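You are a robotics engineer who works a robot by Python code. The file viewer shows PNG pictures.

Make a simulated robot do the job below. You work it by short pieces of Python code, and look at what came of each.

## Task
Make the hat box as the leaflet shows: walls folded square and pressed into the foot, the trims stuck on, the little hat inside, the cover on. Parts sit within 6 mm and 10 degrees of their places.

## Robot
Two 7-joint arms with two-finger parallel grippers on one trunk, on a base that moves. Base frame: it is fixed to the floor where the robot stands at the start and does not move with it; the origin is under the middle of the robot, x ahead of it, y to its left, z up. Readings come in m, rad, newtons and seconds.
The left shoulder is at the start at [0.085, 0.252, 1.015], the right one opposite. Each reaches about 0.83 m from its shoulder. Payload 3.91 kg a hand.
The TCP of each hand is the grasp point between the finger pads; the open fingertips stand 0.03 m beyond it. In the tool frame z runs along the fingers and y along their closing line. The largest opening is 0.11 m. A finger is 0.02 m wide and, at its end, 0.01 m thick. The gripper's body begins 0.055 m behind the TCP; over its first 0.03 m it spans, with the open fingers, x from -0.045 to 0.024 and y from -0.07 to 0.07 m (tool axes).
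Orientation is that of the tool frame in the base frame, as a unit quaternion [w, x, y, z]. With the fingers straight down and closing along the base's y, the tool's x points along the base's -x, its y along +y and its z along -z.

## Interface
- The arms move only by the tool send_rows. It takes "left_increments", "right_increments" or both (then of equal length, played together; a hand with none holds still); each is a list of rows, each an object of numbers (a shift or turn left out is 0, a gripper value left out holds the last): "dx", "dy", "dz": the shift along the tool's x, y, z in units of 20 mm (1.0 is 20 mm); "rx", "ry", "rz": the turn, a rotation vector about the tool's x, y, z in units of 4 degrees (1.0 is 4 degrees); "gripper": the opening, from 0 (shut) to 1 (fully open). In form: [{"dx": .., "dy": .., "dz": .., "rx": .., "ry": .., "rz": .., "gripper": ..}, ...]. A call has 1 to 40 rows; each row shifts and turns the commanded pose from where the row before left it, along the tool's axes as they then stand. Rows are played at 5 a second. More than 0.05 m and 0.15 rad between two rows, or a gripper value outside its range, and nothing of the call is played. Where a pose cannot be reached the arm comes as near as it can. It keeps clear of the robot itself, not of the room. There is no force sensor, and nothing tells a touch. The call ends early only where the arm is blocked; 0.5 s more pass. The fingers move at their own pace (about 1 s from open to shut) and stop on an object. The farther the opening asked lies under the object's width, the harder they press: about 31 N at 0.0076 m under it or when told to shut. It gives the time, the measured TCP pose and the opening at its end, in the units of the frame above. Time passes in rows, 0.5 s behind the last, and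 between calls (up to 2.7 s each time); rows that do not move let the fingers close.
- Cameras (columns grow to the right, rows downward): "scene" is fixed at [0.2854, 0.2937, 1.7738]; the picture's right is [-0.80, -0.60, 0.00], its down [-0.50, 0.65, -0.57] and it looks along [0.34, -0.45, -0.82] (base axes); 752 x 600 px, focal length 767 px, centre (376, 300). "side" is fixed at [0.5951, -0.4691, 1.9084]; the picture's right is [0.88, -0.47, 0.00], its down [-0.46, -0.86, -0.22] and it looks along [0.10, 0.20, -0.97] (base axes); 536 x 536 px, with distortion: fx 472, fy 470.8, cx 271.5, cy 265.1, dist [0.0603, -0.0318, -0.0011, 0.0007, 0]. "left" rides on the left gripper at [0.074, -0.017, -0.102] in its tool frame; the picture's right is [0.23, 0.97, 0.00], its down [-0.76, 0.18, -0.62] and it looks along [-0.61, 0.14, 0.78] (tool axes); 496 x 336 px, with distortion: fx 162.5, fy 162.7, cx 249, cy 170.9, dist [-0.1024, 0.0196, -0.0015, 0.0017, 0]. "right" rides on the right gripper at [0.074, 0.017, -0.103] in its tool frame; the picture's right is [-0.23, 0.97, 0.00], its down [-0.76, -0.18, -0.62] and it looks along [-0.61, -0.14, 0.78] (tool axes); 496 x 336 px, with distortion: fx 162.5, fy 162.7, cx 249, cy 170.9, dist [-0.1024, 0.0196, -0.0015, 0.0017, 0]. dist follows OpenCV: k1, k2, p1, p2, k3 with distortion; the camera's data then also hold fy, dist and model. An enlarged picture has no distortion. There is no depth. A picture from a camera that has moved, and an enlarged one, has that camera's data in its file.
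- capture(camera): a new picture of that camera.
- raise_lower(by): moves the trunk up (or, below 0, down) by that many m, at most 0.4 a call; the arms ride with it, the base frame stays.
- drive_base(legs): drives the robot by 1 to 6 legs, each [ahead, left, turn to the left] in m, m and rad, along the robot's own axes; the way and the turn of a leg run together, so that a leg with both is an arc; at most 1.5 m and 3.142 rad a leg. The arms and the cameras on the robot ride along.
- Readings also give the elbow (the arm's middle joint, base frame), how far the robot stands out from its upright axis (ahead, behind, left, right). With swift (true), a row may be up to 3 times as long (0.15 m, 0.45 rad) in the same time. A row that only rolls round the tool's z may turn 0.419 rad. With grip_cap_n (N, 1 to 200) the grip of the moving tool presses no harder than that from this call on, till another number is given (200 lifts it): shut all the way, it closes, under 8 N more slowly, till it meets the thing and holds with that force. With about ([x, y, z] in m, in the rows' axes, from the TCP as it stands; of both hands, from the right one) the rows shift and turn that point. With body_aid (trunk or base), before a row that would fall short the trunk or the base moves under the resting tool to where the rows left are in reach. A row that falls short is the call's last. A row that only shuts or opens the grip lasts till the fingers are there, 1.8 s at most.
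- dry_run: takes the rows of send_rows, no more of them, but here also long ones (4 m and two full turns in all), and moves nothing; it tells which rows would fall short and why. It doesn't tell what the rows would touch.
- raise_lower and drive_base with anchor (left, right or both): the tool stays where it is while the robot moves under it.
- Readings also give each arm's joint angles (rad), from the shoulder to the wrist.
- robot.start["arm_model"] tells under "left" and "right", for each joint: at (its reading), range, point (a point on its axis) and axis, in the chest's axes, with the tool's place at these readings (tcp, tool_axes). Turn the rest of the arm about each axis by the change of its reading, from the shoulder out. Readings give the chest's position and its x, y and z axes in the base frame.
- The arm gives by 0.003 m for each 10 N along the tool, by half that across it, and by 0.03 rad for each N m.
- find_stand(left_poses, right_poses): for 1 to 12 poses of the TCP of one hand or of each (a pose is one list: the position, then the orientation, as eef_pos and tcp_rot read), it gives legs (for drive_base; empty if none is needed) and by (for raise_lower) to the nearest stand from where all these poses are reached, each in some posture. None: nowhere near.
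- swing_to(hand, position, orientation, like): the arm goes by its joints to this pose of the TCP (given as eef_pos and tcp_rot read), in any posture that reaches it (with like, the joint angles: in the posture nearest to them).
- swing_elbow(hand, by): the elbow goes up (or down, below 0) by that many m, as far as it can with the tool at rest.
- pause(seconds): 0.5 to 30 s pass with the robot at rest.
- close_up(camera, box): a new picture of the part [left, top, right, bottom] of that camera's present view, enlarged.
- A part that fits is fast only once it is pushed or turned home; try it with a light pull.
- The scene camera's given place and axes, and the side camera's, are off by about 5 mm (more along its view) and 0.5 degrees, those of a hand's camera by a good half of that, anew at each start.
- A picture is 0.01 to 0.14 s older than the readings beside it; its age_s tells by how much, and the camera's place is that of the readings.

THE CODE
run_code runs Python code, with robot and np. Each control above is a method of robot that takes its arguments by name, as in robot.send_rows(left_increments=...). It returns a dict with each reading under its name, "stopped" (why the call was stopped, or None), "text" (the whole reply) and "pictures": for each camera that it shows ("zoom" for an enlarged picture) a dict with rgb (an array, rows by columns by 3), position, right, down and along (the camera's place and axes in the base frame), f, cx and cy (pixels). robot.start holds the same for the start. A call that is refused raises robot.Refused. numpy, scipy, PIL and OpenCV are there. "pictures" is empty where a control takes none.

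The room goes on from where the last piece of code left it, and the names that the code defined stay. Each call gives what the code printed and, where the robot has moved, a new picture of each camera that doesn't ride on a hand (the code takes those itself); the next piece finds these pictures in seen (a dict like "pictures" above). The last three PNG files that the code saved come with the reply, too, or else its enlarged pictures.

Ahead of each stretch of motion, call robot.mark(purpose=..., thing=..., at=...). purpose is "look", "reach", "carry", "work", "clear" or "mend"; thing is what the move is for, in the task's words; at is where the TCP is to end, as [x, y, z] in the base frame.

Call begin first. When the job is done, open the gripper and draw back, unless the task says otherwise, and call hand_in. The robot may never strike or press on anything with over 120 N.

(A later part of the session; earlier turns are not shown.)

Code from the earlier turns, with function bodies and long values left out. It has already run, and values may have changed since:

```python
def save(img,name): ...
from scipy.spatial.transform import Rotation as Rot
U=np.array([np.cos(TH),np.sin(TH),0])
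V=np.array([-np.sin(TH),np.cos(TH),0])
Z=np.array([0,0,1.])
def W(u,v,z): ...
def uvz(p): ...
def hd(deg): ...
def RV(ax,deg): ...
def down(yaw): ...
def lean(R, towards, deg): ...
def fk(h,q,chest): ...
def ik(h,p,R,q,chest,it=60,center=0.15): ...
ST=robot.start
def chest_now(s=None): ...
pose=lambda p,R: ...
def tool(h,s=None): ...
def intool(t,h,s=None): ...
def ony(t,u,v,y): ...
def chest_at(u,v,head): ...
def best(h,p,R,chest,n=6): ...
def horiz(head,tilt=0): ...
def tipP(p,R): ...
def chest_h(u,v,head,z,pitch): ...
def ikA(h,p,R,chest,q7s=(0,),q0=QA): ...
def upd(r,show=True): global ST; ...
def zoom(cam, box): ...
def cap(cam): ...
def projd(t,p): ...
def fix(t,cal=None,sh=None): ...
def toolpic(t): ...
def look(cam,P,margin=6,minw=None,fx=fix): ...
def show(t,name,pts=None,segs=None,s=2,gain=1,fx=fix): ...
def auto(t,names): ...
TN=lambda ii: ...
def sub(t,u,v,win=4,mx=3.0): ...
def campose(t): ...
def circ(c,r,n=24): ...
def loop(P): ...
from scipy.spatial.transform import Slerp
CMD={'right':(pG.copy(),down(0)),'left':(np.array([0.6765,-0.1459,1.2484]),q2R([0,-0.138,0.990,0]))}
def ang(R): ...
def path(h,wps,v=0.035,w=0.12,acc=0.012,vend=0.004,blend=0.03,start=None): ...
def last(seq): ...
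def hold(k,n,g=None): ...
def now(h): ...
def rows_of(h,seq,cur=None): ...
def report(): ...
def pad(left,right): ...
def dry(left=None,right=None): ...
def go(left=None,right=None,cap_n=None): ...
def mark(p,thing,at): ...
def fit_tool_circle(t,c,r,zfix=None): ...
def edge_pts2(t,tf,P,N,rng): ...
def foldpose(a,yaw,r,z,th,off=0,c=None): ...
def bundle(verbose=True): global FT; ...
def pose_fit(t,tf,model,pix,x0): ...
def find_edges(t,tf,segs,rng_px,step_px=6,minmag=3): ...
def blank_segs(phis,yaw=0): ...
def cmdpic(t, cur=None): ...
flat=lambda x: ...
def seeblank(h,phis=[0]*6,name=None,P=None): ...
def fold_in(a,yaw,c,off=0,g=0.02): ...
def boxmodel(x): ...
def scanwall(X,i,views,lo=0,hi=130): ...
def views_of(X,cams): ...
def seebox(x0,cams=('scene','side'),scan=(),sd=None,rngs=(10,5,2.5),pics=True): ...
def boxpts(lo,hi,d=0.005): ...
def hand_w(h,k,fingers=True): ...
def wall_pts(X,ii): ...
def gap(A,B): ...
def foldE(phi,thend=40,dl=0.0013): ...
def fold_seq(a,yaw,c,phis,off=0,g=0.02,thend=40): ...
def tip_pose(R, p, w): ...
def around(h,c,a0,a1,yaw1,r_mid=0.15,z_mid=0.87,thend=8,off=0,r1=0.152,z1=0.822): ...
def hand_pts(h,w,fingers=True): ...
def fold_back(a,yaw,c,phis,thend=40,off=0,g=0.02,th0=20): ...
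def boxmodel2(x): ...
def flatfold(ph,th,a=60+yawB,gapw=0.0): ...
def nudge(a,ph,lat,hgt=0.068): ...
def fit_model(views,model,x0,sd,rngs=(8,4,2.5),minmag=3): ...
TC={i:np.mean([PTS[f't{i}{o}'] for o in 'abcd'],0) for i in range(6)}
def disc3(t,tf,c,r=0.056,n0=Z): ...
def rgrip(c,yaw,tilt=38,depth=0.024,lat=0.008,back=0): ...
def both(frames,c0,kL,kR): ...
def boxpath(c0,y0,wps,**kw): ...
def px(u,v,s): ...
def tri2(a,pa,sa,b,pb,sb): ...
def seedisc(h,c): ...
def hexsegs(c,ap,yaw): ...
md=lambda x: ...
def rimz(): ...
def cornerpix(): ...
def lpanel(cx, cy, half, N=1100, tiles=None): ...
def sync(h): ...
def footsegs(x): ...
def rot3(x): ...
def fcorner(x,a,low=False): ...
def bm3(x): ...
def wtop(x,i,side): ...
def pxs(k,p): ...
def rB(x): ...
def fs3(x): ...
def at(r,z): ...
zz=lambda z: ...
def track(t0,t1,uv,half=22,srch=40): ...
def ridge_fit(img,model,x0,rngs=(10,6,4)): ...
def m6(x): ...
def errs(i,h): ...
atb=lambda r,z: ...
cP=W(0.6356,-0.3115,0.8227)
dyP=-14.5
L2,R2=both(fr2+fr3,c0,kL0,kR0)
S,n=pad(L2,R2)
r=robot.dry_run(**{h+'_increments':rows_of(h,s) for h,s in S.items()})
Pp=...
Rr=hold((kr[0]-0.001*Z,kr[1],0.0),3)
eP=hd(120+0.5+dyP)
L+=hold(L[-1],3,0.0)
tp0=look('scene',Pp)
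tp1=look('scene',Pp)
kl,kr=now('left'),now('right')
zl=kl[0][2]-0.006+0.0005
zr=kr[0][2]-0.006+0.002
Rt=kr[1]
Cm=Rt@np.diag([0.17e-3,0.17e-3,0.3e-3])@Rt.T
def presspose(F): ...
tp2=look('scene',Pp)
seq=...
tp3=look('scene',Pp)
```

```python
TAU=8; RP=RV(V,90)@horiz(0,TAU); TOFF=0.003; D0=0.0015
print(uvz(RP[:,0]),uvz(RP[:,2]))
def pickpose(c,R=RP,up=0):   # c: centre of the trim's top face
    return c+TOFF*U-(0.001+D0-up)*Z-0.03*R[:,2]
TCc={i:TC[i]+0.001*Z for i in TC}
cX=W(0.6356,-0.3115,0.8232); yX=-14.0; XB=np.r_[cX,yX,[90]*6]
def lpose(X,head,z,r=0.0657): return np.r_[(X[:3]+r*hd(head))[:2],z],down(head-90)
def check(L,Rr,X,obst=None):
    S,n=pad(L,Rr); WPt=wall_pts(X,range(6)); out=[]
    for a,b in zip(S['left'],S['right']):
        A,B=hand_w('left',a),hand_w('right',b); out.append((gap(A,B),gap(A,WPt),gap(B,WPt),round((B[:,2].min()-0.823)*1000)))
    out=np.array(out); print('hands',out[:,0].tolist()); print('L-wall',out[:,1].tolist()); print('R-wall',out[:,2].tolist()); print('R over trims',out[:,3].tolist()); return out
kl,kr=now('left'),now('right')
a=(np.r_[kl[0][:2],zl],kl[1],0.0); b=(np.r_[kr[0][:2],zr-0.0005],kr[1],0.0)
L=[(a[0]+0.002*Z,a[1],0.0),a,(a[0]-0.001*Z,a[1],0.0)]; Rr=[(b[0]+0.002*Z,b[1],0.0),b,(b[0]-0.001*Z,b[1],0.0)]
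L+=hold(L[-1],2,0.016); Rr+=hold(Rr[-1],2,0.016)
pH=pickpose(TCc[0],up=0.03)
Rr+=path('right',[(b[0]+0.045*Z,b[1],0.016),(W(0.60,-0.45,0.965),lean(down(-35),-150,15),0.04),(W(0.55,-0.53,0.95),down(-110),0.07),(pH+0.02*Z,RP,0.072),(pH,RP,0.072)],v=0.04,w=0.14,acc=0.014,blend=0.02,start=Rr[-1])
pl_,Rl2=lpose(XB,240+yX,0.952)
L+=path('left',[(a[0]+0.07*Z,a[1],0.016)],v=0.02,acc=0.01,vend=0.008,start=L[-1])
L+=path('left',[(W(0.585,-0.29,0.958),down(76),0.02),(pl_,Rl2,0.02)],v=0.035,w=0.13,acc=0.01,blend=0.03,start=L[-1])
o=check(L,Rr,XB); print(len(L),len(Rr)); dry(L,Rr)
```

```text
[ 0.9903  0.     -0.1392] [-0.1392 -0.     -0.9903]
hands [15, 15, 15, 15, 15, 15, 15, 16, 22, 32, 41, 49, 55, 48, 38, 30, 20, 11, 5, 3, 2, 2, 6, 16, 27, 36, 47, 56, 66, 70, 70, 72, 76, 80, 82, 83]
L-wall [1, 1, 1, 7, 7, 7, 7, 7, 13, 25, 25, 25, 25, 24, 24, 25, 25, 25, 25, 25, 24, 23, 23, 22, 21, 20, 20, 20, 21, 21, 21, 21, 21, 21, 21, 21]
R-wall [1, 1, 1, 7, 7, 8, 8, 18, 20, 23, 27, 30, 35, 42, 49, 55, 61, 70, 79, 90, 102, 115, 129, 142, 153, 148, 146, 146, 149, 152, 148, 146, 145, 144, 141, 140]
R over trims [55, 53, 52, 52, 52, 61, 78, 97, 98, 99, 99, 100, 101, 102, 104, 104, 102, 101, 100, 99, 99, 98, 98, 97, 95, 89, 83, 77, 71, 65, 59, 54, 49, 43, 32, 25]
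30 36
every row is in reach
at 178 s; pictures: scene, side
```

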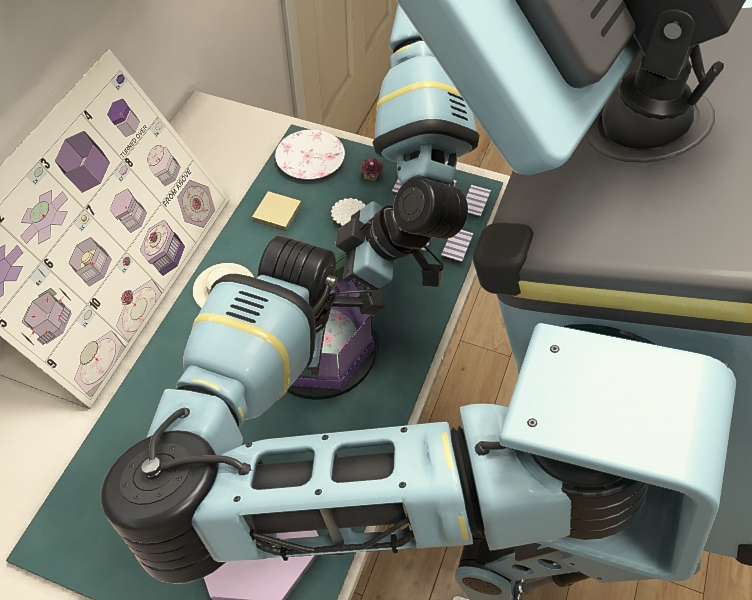

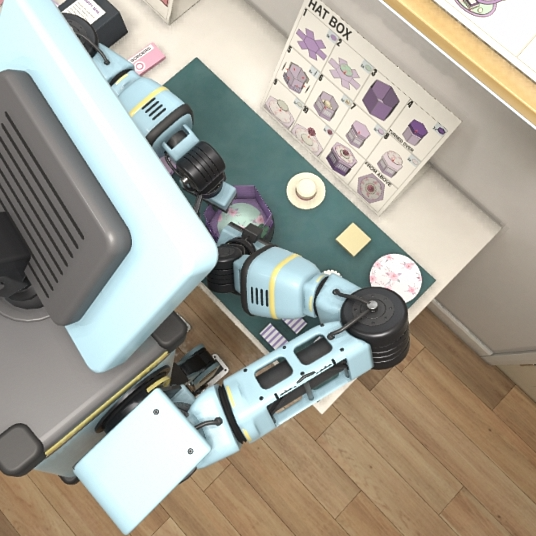

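```python
L=L[:5]; Rr=Rr[:5]
Rr+=path('right',[(b[0]+0.045*Z,b[1],0.016),(W(0.60,-0.50,0.965),lean(down(-15),-150,20),0.04),(W(0.545,-0.56,0.94),down(-105),0.07),(pH+0.02*Z,RP,0.072),(pH,RP,0.072)],v=0.04,w=0.145,acc=0.014,blend=0.02,start=Rr[-1])
L+=path('left',[(a[0]+0.07*Z,a[1],0.016)],v=0.014,acc=0.006,vend=0.004,start=L[-1])
L+=path('left',[(W(0.60,-0.275,0.958),down(76),0.02),(pl_,Rl2,0.02)],v=0.03,w=0.11,acc=0.008,blend=0.03,start=L[-1])
o=check(L,Rr,XB); print(len(L),len(Rr))
if o[8:,0].min()>=20 and o[9:,1:3].min()>=12:
    mark('reach','first trim',pH); go(left=L,right=Rr)
    t=cap('right'); show(t,'a1.png',s=2.5); t=cap('left'); show(t,'a2.png',s=2.5)
```

```text
hands [15, 15, 15, 15, 15, 15, 15, 19, 41, 67, 94, 119, 135, 137, 128, 115, 103, 91, 83, 78, 78, 81, 86, 90, 90, 89, 90, 92, 98, 105, 108, 107, 99, 92, 88, 84, 83]
L-wall [1, 1, 1, 7, 7, 7, 7, 7, 7, 7, 15, 22, 25, 25, 25, 25, 25, 24, 25, 25, 25, 25, 25, 25, 25, 24, 24, 23, 23, 22, 21, 20, 20, 20, 20, 21, 21]
R-wall [1, 1, 1, 7, 7, 8, 8, 18, 23, 35, 53, 75, 90, 95, 100, 105, 112, 120, 128, 138, 148, 156, 157, 158, 154, 151, 151, 154, 158, 156, 151, 147, 145, 142, 140, 140, 140]
R over trims [55, 53, 52, 52, 52, 61, 78, 97, 99, 100, 101, 103, 103, 101, 99, 97, 95, 93, 92, 90, 89, 88, 88, 86, 81, 76, 71, 66, 62, 57, 53, 49, 45, 35, 25, 25, 25]
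37 35
at 178 s; pictures: none, as the robot has not moved
```

```python
mark('reach','first trim',pH); go(left=L,right=Rr)
t=cap('right'); show(t,'a1.png',s=2.5); t=cap('left'); show(t,'a2.png',s=2.5)
```

```text
["left joints allow a turn about the tool's z of: [3.84, -2.094]", "right joints allow a turn about the tool's z of: [1.571, -4.538]"]
t 186.0 rows 37 chest z 1.2162
left uvz [ 0.59   -0.3588  0.952 ] err mm [-0.6  0.3 -1.4] fk [ 0.7  1.4 -1.9] rot [ 0.2 -0.1 -0.2] grip 0.0199 q [ 1.67  0.18 -1.58  1.91 -1.78  1.59  0.96]
right uvz [ 0.5126 -0.562   0.879 ] err mm [ 2.4 -1.9  0.4] fk [ 3.5 -0.2 -0.2] rot [-0.1  0.1  0.2] grip 0.0715 q [ 1.72  1.   -1.96  2.37 -1.87  1.31  1.41]
at 186 s; pictures: scene, side, a1.png, a2.png
```

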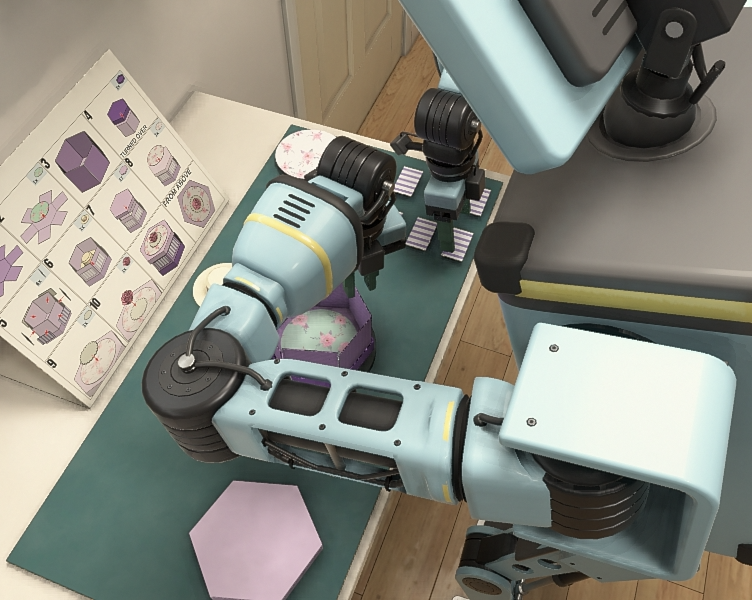

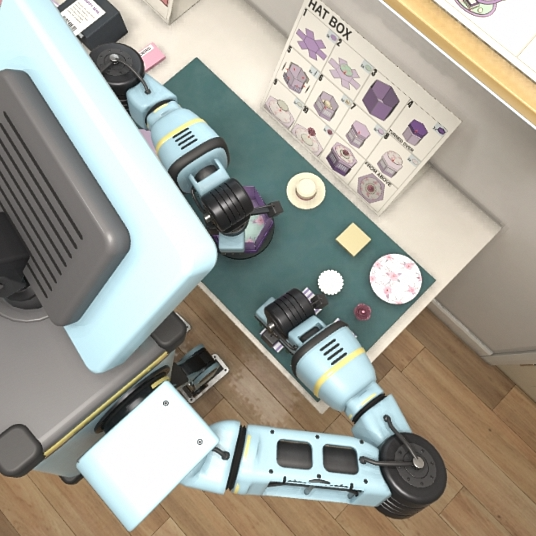

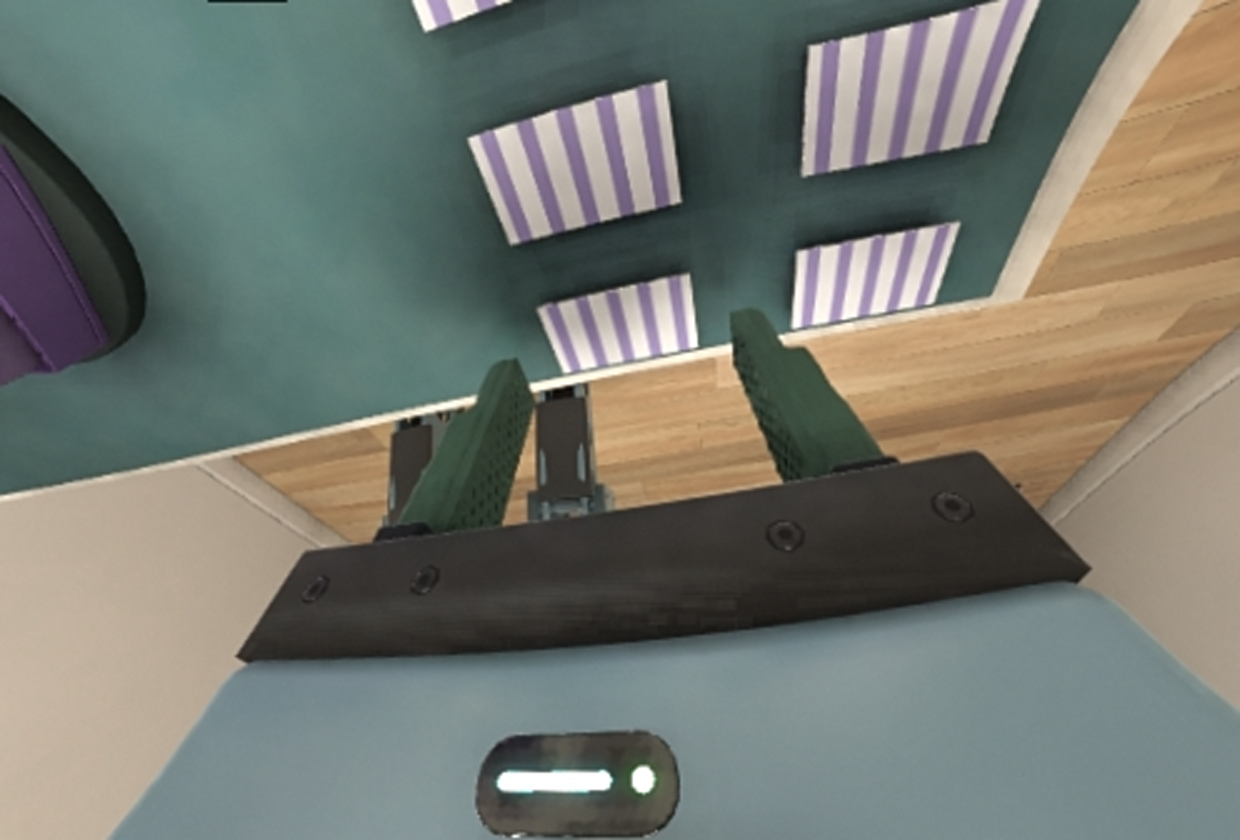

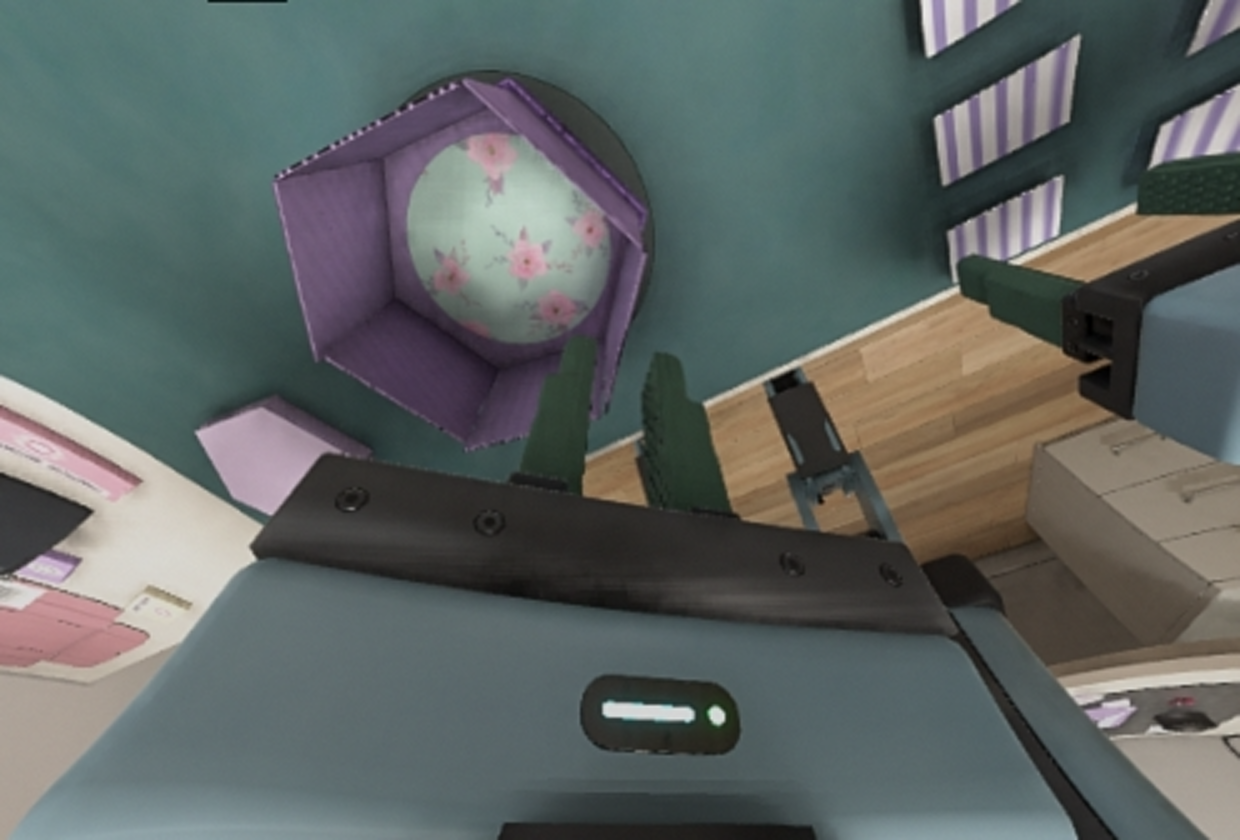

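```python
def rect(c,R,a=0.017,b=0.030): P=np.array([c+R@[sx*a,sy*b,0] for sx,sy in((1,1),(1,-1),(-1,-1),(-1,1),(1,1))]); return np.stack([P[:-1],P[1:]],1)
def Ryaw(y): return np.stack([hd(y),hd(y+90),Z],1)
def tview(h,P,margin=8):
    t=look(h,P,margin=margin,fx=cmdpic); return (t,cmdpic(t))
ids=[0,1,3,4]; vw=[tview('right',rect(TCc[i],Ryaw(0)).reshape(-1,3))+(list(range(4*k,4*k+4)),) for k,i in enumerate(ids)]
def mT(x): return np.vstack([rect(TCc[0]+x[:3]+Rot.from_rotvec(np.radians([0,0,x[3]])).as_matrix()@Rot.from_rotvec(np.radians(x[6]*U+x[7]*V)).as_matrix()@(W(0.06*(i%3),-0.1*(i//3),0)),Ryaw(x[3]),x[4],x[5]) for i in ids])
x,q=fit_model(vw,mT,[0,0,0,0,0.017,0.030,0,0],[.004,.004,.002,1,.001,.001,.3,.3],rngs=(24,10,4,2.5)); print(uvz(TCc[0]+x[:3]),x[3:],q)
save(np.vstack([np.hstack([show(v[0],None,segs=list(mT(x)),fx=lambda _:v[1],s=1.5) for v in vw[k:k+2]]) for k in (0,2)]),'a1.png')
XB=seebox(XB,cams=('scene','side','left'),sd=[.003,.003,.001,2]+[2]*6,rngs=(10,5,2.5),pics=False)
XBl=seebox(XB,cams=('left',),sd=[.003,.003,.001,2]+[2]*6,rngs=(6,4,2.5),pics=False)
t,tf=views_of(XBl,('left',))[0]; show(t,'a2.png',segs=list(boxmodel(XBl)),fx=lambda _:tf,s=2.5,gain=1.3)
```

```text
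[ 0.5036 -0.5598  0.8206] [-0.2996  0.0173  0.0301  0.0905 -0.1693] n=544 inl=0.83 med=0.15
('scene', 'side', 'left') box [ 0.6354 -0.3123  0.8236] yaw -13.4 walls [90.3 88.8 92.9 88.5 88.5 89.7] n=567 inl=0.55 med=0.55
('left',) box [ 0.6358 -0.3114  0.8244] yaw -13.6 walls [90.5 89.8 94.  90.  89.  89.2] n=228 inl=0.63 med=0.35
at 186 s; pictures: a1.png, a2.png
```

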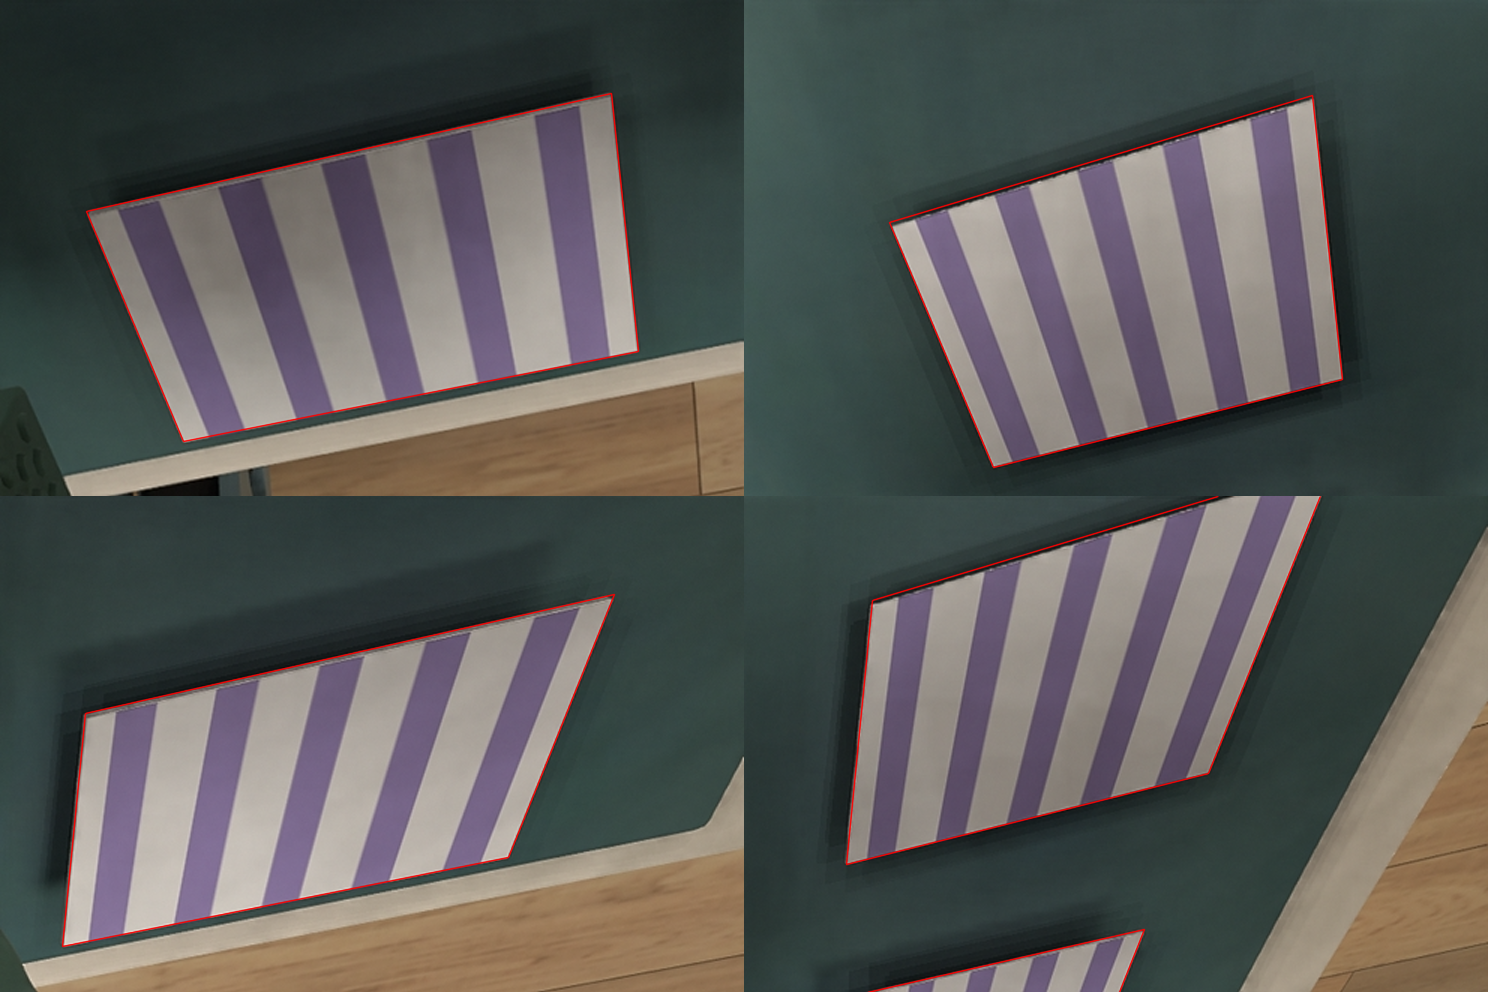

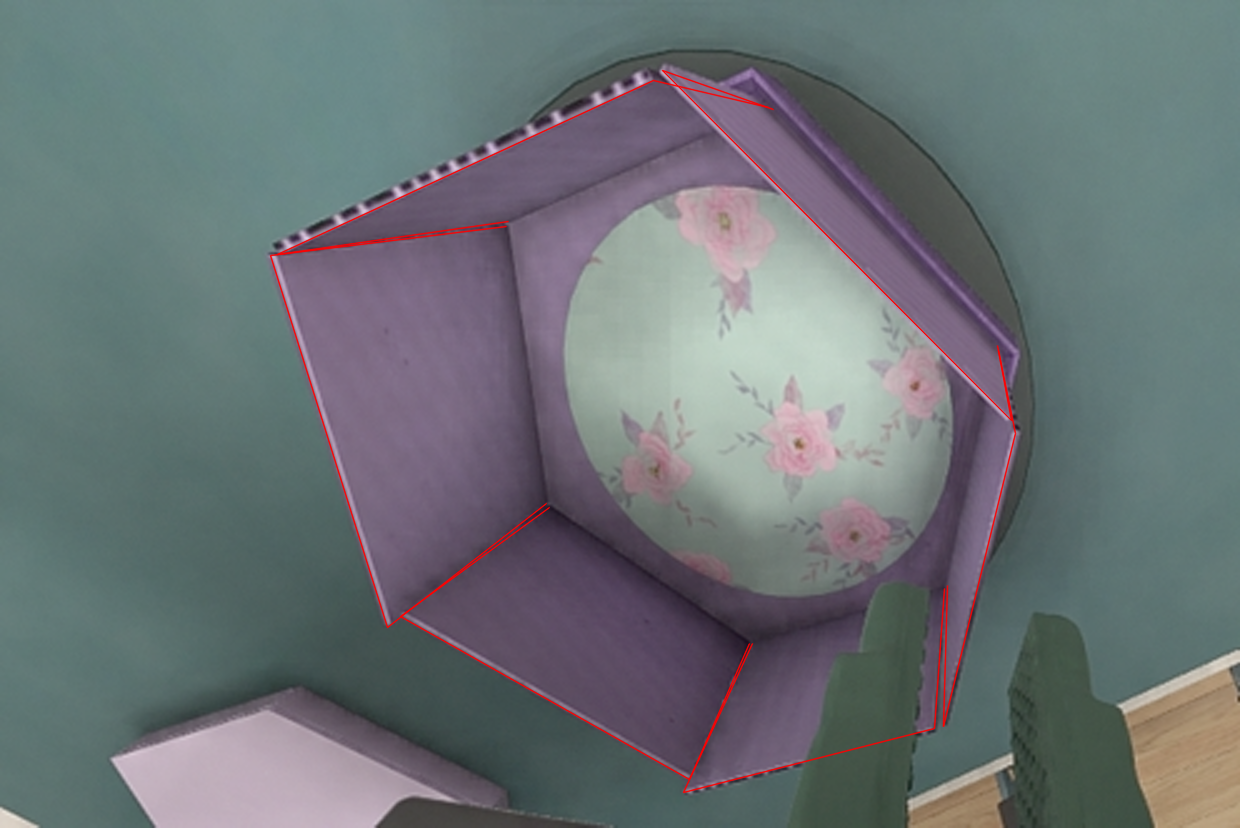

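```python
ct=TCc[0]+x[:3]-0.0002*U; Rk=RV(Z,x[3])@RP
pk_=pickpose(ct,Rk)
Rr=path('right',[(pk_,Rk,0.066)],v=0.012,acc=0.008,vend=0.002)
Rr+=hold(Rr[-1],1)+hold(Rr[-1],5,0.057)
mark('reach','first trim',pk_); go(right=Rr,cap_n=5)
def inhand(guess=None,name='a1.png'):
    p,R=CMD['right']; Rt0=R@RP.T; c0_=p+Rt0@(TCc[0]-pickpose(TCc[0]))
    def m(x): return rect(c0_+Rt0@(x[0]*U+x[1]*V+x[2]*Z),Rt0@rot3(x[4:6])@Ryaw(x[3]),0.017)
    v=tview('right',m(np.zeros(6)).reshape(-1,3),margin=14)
    x,q=fit_model([v],m,np.zeros(6),[.002,.001,.002,2,2,2],rngs=(14,6,3))
    print('in hand mm',(x[:3]*1000).round(1),'rot z,u,v',x[3:].round(1),q)
    if name: show(v[0],name,segs=list(m(x)),fx=lambda _:v[1],s=2.5,gain=1.2)
    Rw=Rt0@rot3(x[4:6])@Ryaw(x[3]); cw=c0_+Rt0@(x[0]*U+x[1]*V+x[2]*Z)
    return R.T@(cw-p),R.T@Rw
ih=inhand(); print(ih[0])
```

```text
["right joints allow a turn about the tool's z of: [1.571, -4.538]"]
t 188.7 rows 10 chest z 1.2162
left uvz [ 0.59   -0.3588  0.952 ] err mm [-0.7  0.5 -1.2] fk [ 0.6  1.5 -1.8] rot [ 0.1 -0.2 -0.2] grip 0.0199 q [ 1.67  0.18 -1.58  1.91 -1.78  1.59  0.96]
right uvz [ 0.5105 -0.5598  0.8478] err mm [ 1.6 -0.   1. ] fk [2.4 0.8 0.6] rot [-0.4  0.2  0.1] grip 0.0597 q [ 1.65  0.96 -1.98  2.33 -1.96  1.27  1.43]
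in hand mm [1.4 0.1 0.5] rot z,u,v [-0.1  0.8  8.1] n=126 inl=0.82 med=0.16
[-0.002  -0.0001  0.0272]
at 189 s; pictures: scene, side, a1.png
```

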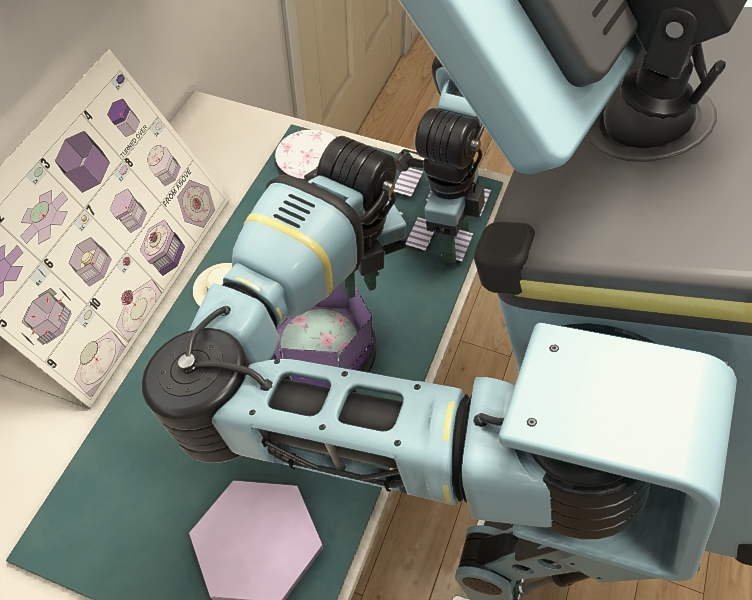

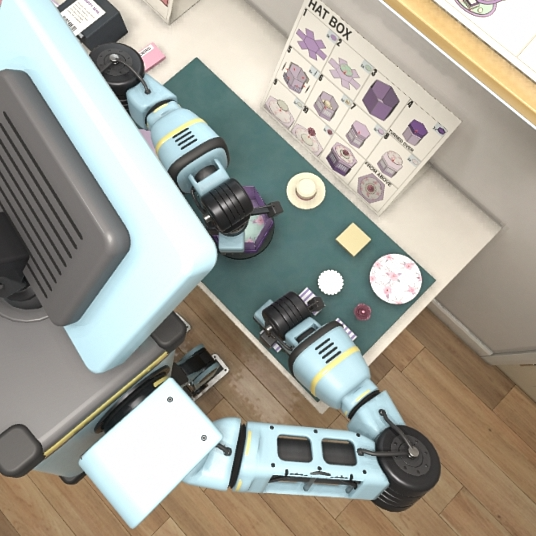

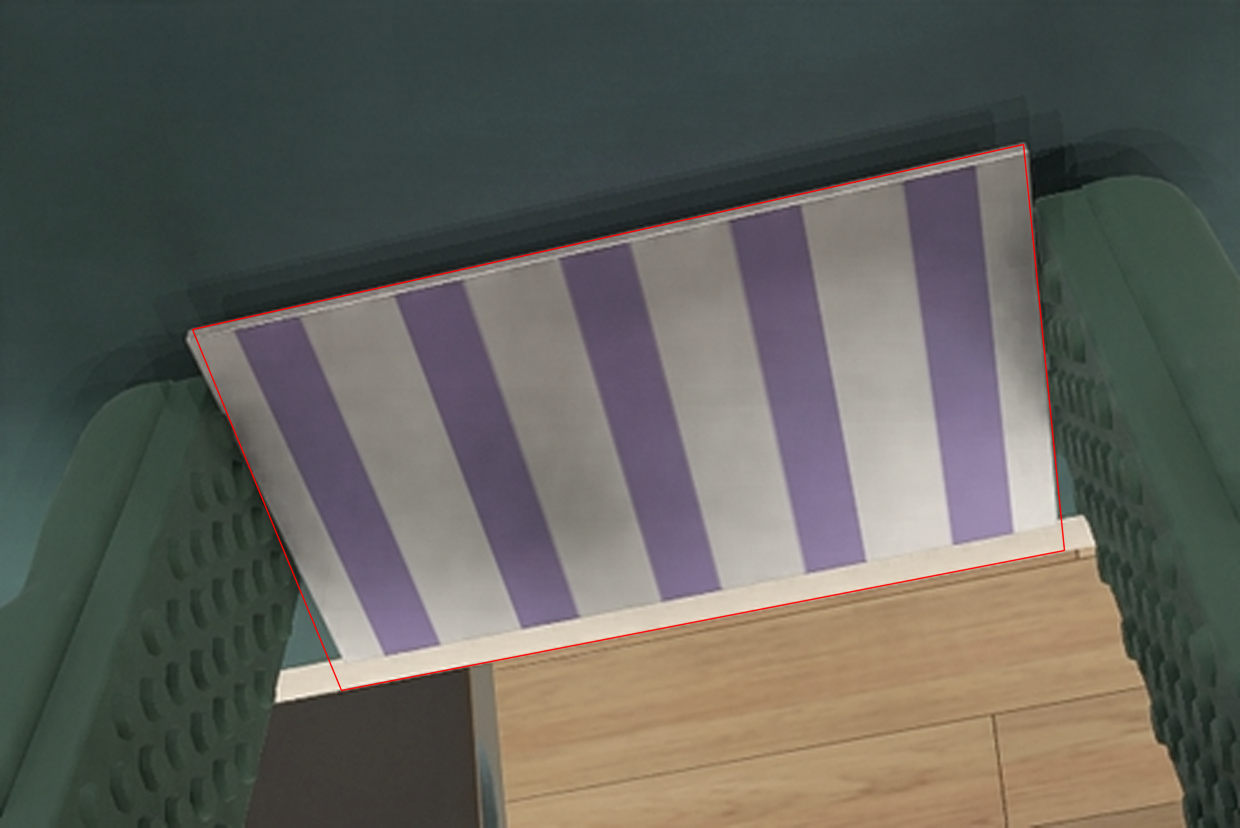

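```python
IH0=(RP.T@(TCc[0]-pickpose(TCc[0])),RP.T@Ryaw(0))     # trim front-face centre and axes in the tool
ZT=0.080-0.0375; RO=0.0664
def present(X,head,gp,ih=IH0,tau=None):
    n=hd(head); Rw=np.stack([Z,np.cross(n,Z),n],1)      # trim x up, z = outward normal
    R=Rw@ih[1].T; c=X[:3]+(RO+0.0011+gp)*n+ZT*Z
    return c-R@ih[0],R
def slerp(Ra,Rb,f): return Slerp([0,1],Rot.from_matrix([Ra,Rb]))(f).as_matrix()
def carry_path(start,X,head):
    ps,Rs=present(X,head,0.022); p0,R0_,g=start
    mid=0.5*(p0+ps-0.02*hd(head-180)); mid[2]=0.905
    return path('right',[(p0+0.022*Z,R0_,g),(mid,slerp(R0_,Rs,0.55),g),(ps+0.025*hd(head)+0.006*Z,Rs,g),(ps,Rs,g)],v=0.032,w=0.115,acc=0.008,blend=0.018,start=start)
XB=np.r_[W(0.6356,-0.3118,0.8236),-13.5,XB[4:]]; HEAD=240+XB[3]
print(uvz(present(XB,HEAD,0.022)[0]),np.degrees(ang(present(XB,HEAD,0.022)[1]@horiz(HEAD-180,TAU).T)))
Rr=carry_path(now('right'),XB,HEAD)
pl_,Rl2=lpose(XB,HEAD,0.922,0.066)
L=hold(now('left'),len(Rr)-8)+path('left',[(pl_,Rl2,0.02)],v=0.008,acc=0.004)
o=check(L,Rr,XB); dry(L,Rr)
q=np.array(ST['right_joint angles'])
for k in Rr[::2]+[Rr[-1]]:
    q,e_,m,P=ik('right',k[0],k[1],q,chest_now(),it=20,center=0.1); print(q.round(2),round(e_,4),round(m,2),uvz(P[3]),uvz(P[5]))
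```

```text
[ 0.5553 -0.3965  0.8733] 6.374493862412936e-15
hands [83, 83, 82, 78, 78, 79, 81, 82, 82, 82, 81, 75, 68, 61, 53, 45, 38, 33, 28, 23, 23]
L-wall [20, 20, 20, 20, 20, 20, 20, 20, 20, 20, 20, 20, 20, 18, 15, 10, 9, 9, 9, 9, 9]
R-wall [134, 135, 135, 134, 134, 136, 131, 122, 113, 105, 97, 89, 81, 73, 66, 58, 52, 48, 40, 28, 19]
R over trims [-2, 8, 16, 19, 22, 24, 27, 31, 35, 40, 45, 45, 44, 43, 42, 39, 31, 24, 19, 16, 13]
right hand would fall short: row 7, 8, 9, 10, 11, 12, 13, 14 (row 7: joint 4 at its end (1 is at the shoulder); short by 0.009 m and 0.105 rad; another posture of the arm reaches the last pose; with body_aid the robot looks for a place from which the rows are in reach)
[ 1.65  0.98 -1.98  2.34 -1.95  1.27  1.44] 0.0 0.17 [ 0.484  -0.8433  1.1508] [ 0.5369 -0.5599  1.0408]
[ 1.69  0.99 -1.96  2.39 -1.95  1.29  1.45] 0.0 0.12 [ 0.4813 -0.847   1.1586] [ 0.5319 -0.5593  1.0592]
[ 1.67  1.01 -1.97  2.48 -2.15  1.25  1.49] 0.0 0.03 [ 0.4755 -0.8509  1.1569] [ 0.5054 -0.5572  1.0672]
[ 1.63  1.04 -1.98  2.51 -2.44  1.21  1.53] 0.0422 0.0 [ 0.4669 -0.8554  1.1498] [ 0.4894 -0.5612  1.0591]
[ 1.55  1.06 -2.    2.51 -2.76  1.17  1.54] 0.088 0.0 [ 0.4537 -0.8608  1.1374] [ 0.4751 -0.5686  1.0406]
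[ 1.24  1.12 -1.79  2.51 -2.86  1.14  1.44] 0.1437 0.0 [ 0.4169 -0.869   1.1014] [ 0.4531 -0.574   1.0183]
[ 0.77  1.11 -1.45  2.51 -2.86  1.04  1.3 ] 0.25 0.0 [ 0.3627 -0.8674  1.0544] [ 0.4213 -0.5703  0.9945]
[-0.09  0.76 -0.59  2.51 -2.86  0.65  0.49] 0.1198 0.0 [ 0.2082 -0.8001  0.9681] [ 0.4008 -0.5593  0.9813]
[-0.2   0.57 -0.47  2.35 -2.74  0.33 -0.16] 0.0 0.12 [ 0.1647 -0.7498  0.9465] [ 0.4039 -0.5552  0.9337]
[-0.13  0.59 -0.55  2.25 -2.56  0.14 -0.37] 0.0 0.26 [ 0.1841 -0.7539  0.9412] [ 0.4113 -0.5479  0.9067]
[-0.08  0.53 -0.57  2.2  -2.48  0.17 -0.48] 0.0 0.31 [ 0.1942 -0.7352  0.9267] [ 0.4257 -0.5329  0.8997]
[-0.08  0.52 -0.56  2.2  -2.44  0.17 -0.53] 0.0 0.31 [ 0.1919 -0.7326  0.9261] [ 0.4257 -0.5329  0.8997]
at 189 s; pictures: scene, side
```

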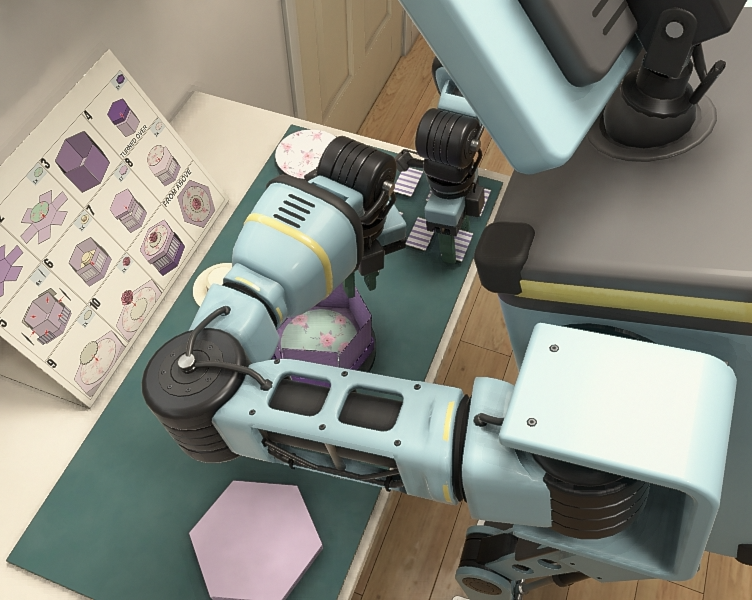

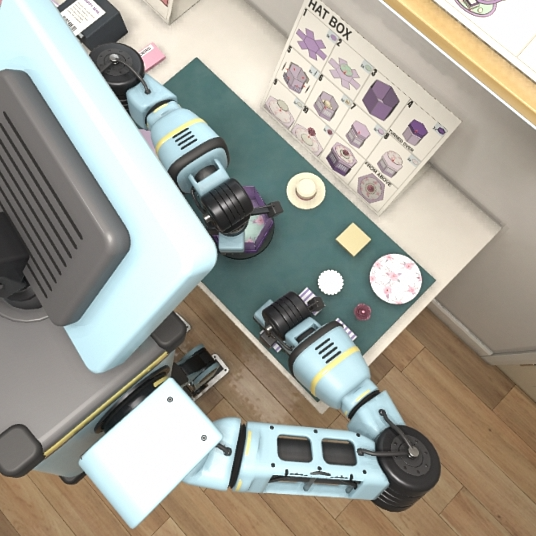

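```python
def carry_path(start,X,head,um=0.61,vm=-0.49,zm=0.888,f=0.55,yawfirst=0,rev=False,ih=IH0,gp=0.022):
    ps,Rs=present(X,head,gp,ih); p0,R0_,g=start
    Rm=RV(Z,yawfirst)@slerp(R0_,Rs,f)
    wps=[(p0+0.020*Z,R0_,g),(W(um,vm,zm),Rm,g),(ps+0.022*hd(head)+0.005*Z+0.008*hd(head+90),slerp(Rm,Rs,0.85),g),(ps,Rs,g)]
    return path('right',wps,v=0.032,w=0.115,acc=0.008,blend=0.018,start=start)
def sim(h,seq,q=None,center=0.1):
    q=np.array(ST[h+'_joint angles'] if q is None else q); out=[]; ch=chest_now()
    for k in seq:
        q2,e_,m,P=ik(h,k[0],k[1],q,ch,it=14,center=center); out.append((e_,m,np.abs(q2-q).max(),P[3][2])); q=q2
    o=np.array(out); return o[:,0].max(),o[:,1].min(),o[:,2].max(),q
WPt=wall_pts(XB,range(6))
for um,vm in ((0.60,-0.49),(0.62,-0.50),(0.64,-0.50)):
  for yf in (0,20,35):
    s=carry_path(now('right'),XB,HEAD,um,vm,yawfirst=yf); e_,m,dq,q=sim('right',s)
    r=robot.dry_run(right_increments=rows_of('right',s))
    print(um,vm,yf,len(s),round(e_,4),round(m,2),round(dq,2),q.round(1),'wall',min(gap(hand_w('right',k),WPt) for k in s[:-2]),'low',round(min(hand_w('right',k)[:,2].min() for k in s[3:]),3),r['text'][:120])
```

```text
0.6 -0.49 0 21 0.1008 0.0 0.55 [-0.1  0.5 -0.6  2.2 -2.5  0.2 -0.5] wall 28 low 0.836 every row is in reach
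0.6 -0.49 20 22 0.0256 0.0 0.56 [-0.1  0.5 -0.6  2.2 -2.5  0.2 -0.4] wall 30 low 0.836 every row is in reach
0.6 -0.49 35 24 0.0023 0.0 0.49 [-0.1  0.5 -0.6  2.2 -2.6  0.2 -0.4] wall 29 low 0.836 every row is in reach
0.62 -0.5 0 21 0.0864 0.0 0.54 [-0.1  0.5 -0.6  2.2 -2.5  0.2 -0.5] wall 28 low 0.836 every row is in reach
0.62 -0.5 20 22 0.0208 0.0 0.56 [-0.1  0.5 -0.6  2.2 -2.6  0.2 -0.4] wall 30 low 0.836 every row is in reach
0.62 -0.5 35 24 0.002 0.0 0.51 [-0.1  0.5 -0.6  2.2 -2.6  0.2 -0.4] wall 29 low 0.836 every row is in reach
0.64 -0.5 0 21 0.0755 0.0 0.55 [-0.1  0.5 -0.6  2.2 -2.5  0.2 -0.5] wall 28 low 0.836 every row is in reach
0.64 -0.5 20 22 0.0148 0.0 0.51 [-0.1  0.5 -0.6  2.2 -2.6  0.2 -0.4] wall 30 low 0.836 every row is in reach
0.64 -0.5 35 24 0.0015 0.0 0.5 [-0.1  0.5 -0.6  2.2 -2.6  0.2 -0.4] wall 29 low 0.836 every row is in reach
at 189 s; pictures: scene, side
```

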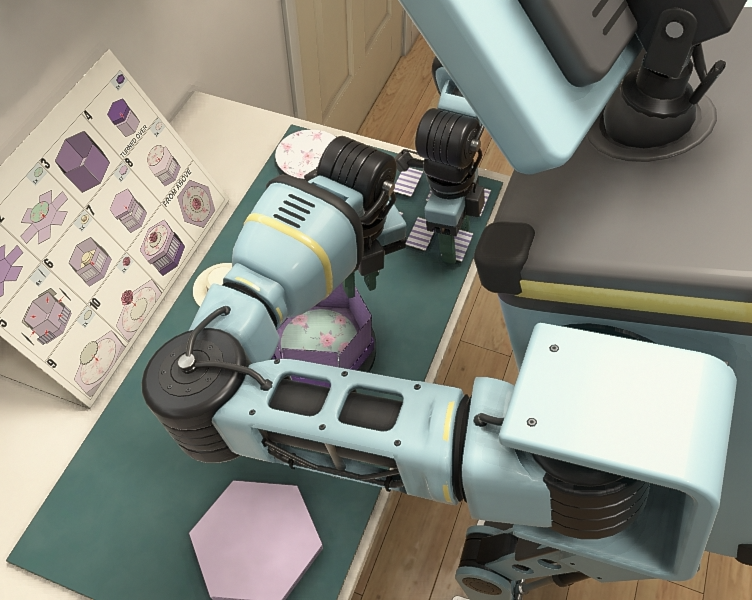

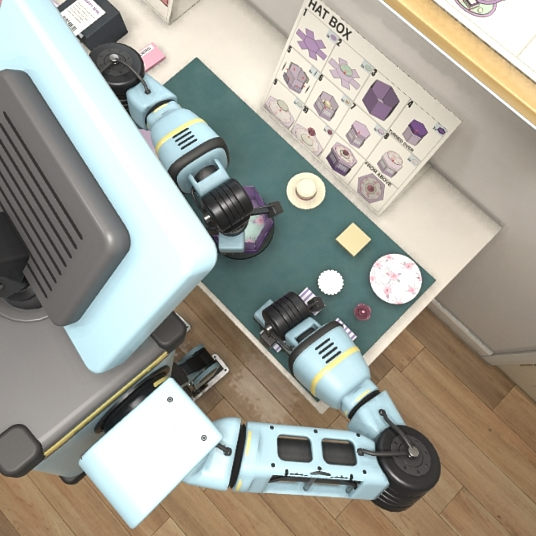

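```python
Rr=carry_path(now('right'),XB,HEAD,0.605,-0.505,yawfirst=25)
pl_,Rl2=lpose(XB,HEAD,0.922,0.066)
L=hold(now('left'),len(Rr)-8)+path('left',[(pl_,Rl2,0.02)],v=0.008,acc=0.004)
o=check(L,Rr,XB); S,n=pad(L,Rr); r=robot.dry_run(**{h+'_increments':rows_of(h,s) for h,s in S.items()}); print(r['text'][:200])
if o[:,0].min()>=18 and 'every row' in r['text']:
    mark('carry','first trim',Rr[-1][0]); go(left=L,right=Rr); print(uvz(np.array(ST['right_elbow'])) if 'right_elbow' in ST else [k for k in ST if 'elbow' in k])
    t=cap('right'); show(t,'a2.png',s=2.5); t=cap('left'); show(t,'a3.png',s=2.5); ih=inhand()
```

```text
hands [83, 83, 83, 81, 79, 80, 80, 81, 82, 83, 83, 84, 85, 79, 65, 52, 42, 34, 27, 23, 21, 23]
L-wall [20, 20, 20, 20, 20, 20, 20, 20, 20, 20, 20, 20, 20, 20, 18, 15, 10, 9, 9, 9, 9, 9]
R-wall [134, 134, 134, 132, 130, 129, 127, 119, 110, 102, 94, 86, 79, 69, 61, 54, 50, 46, 41, 33, 25, 19]
R over trims [-2, 7, 13, 14, 15, 15, 16, 17, 18, 20, 22, 25, 29, 30, 31, 33, 34, 33, 27, 21, 16, 13]
every row is in reach
["left joints allow a turn about the tool's z of: [4.014, -2.269]", "right joints allow a turn about the tool's z of: [2.967, -2.793]"]
t 194.1 rows 22 chest z 1.2155
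left uvz [ 0.5902 -0.3597  0.922 ] err mm [-0.7  0.5 -1.6] fk [-0.8  0.6 -1.4] rot [ 0.1 -0.1 -0.2] grip 0.0199 q [ 1.63  0.18 -1.63  1.88 -1.84  1.56  0.96]
right uvz [ 0.5553 -0.3965  0.8733] err mm [ 1.  -0.2 -0.4] fk [-0.3 -0.8 -0.8] rot [-0.2  0.1  0.2] grip 0.0597 q [-0.02  0.58 -0.64  2.2  -2.88  0.14 -0.04]
[ 0.2129 -0.7551  0.9303]
in hand mm [2.4 0.1 0.1] rot z,u,v [0.3 0.3 1.1] n=129 inl=0.91 med=0.13
at 194 s; pictures: scene, side, a2.png, a3.png, a1.png
```

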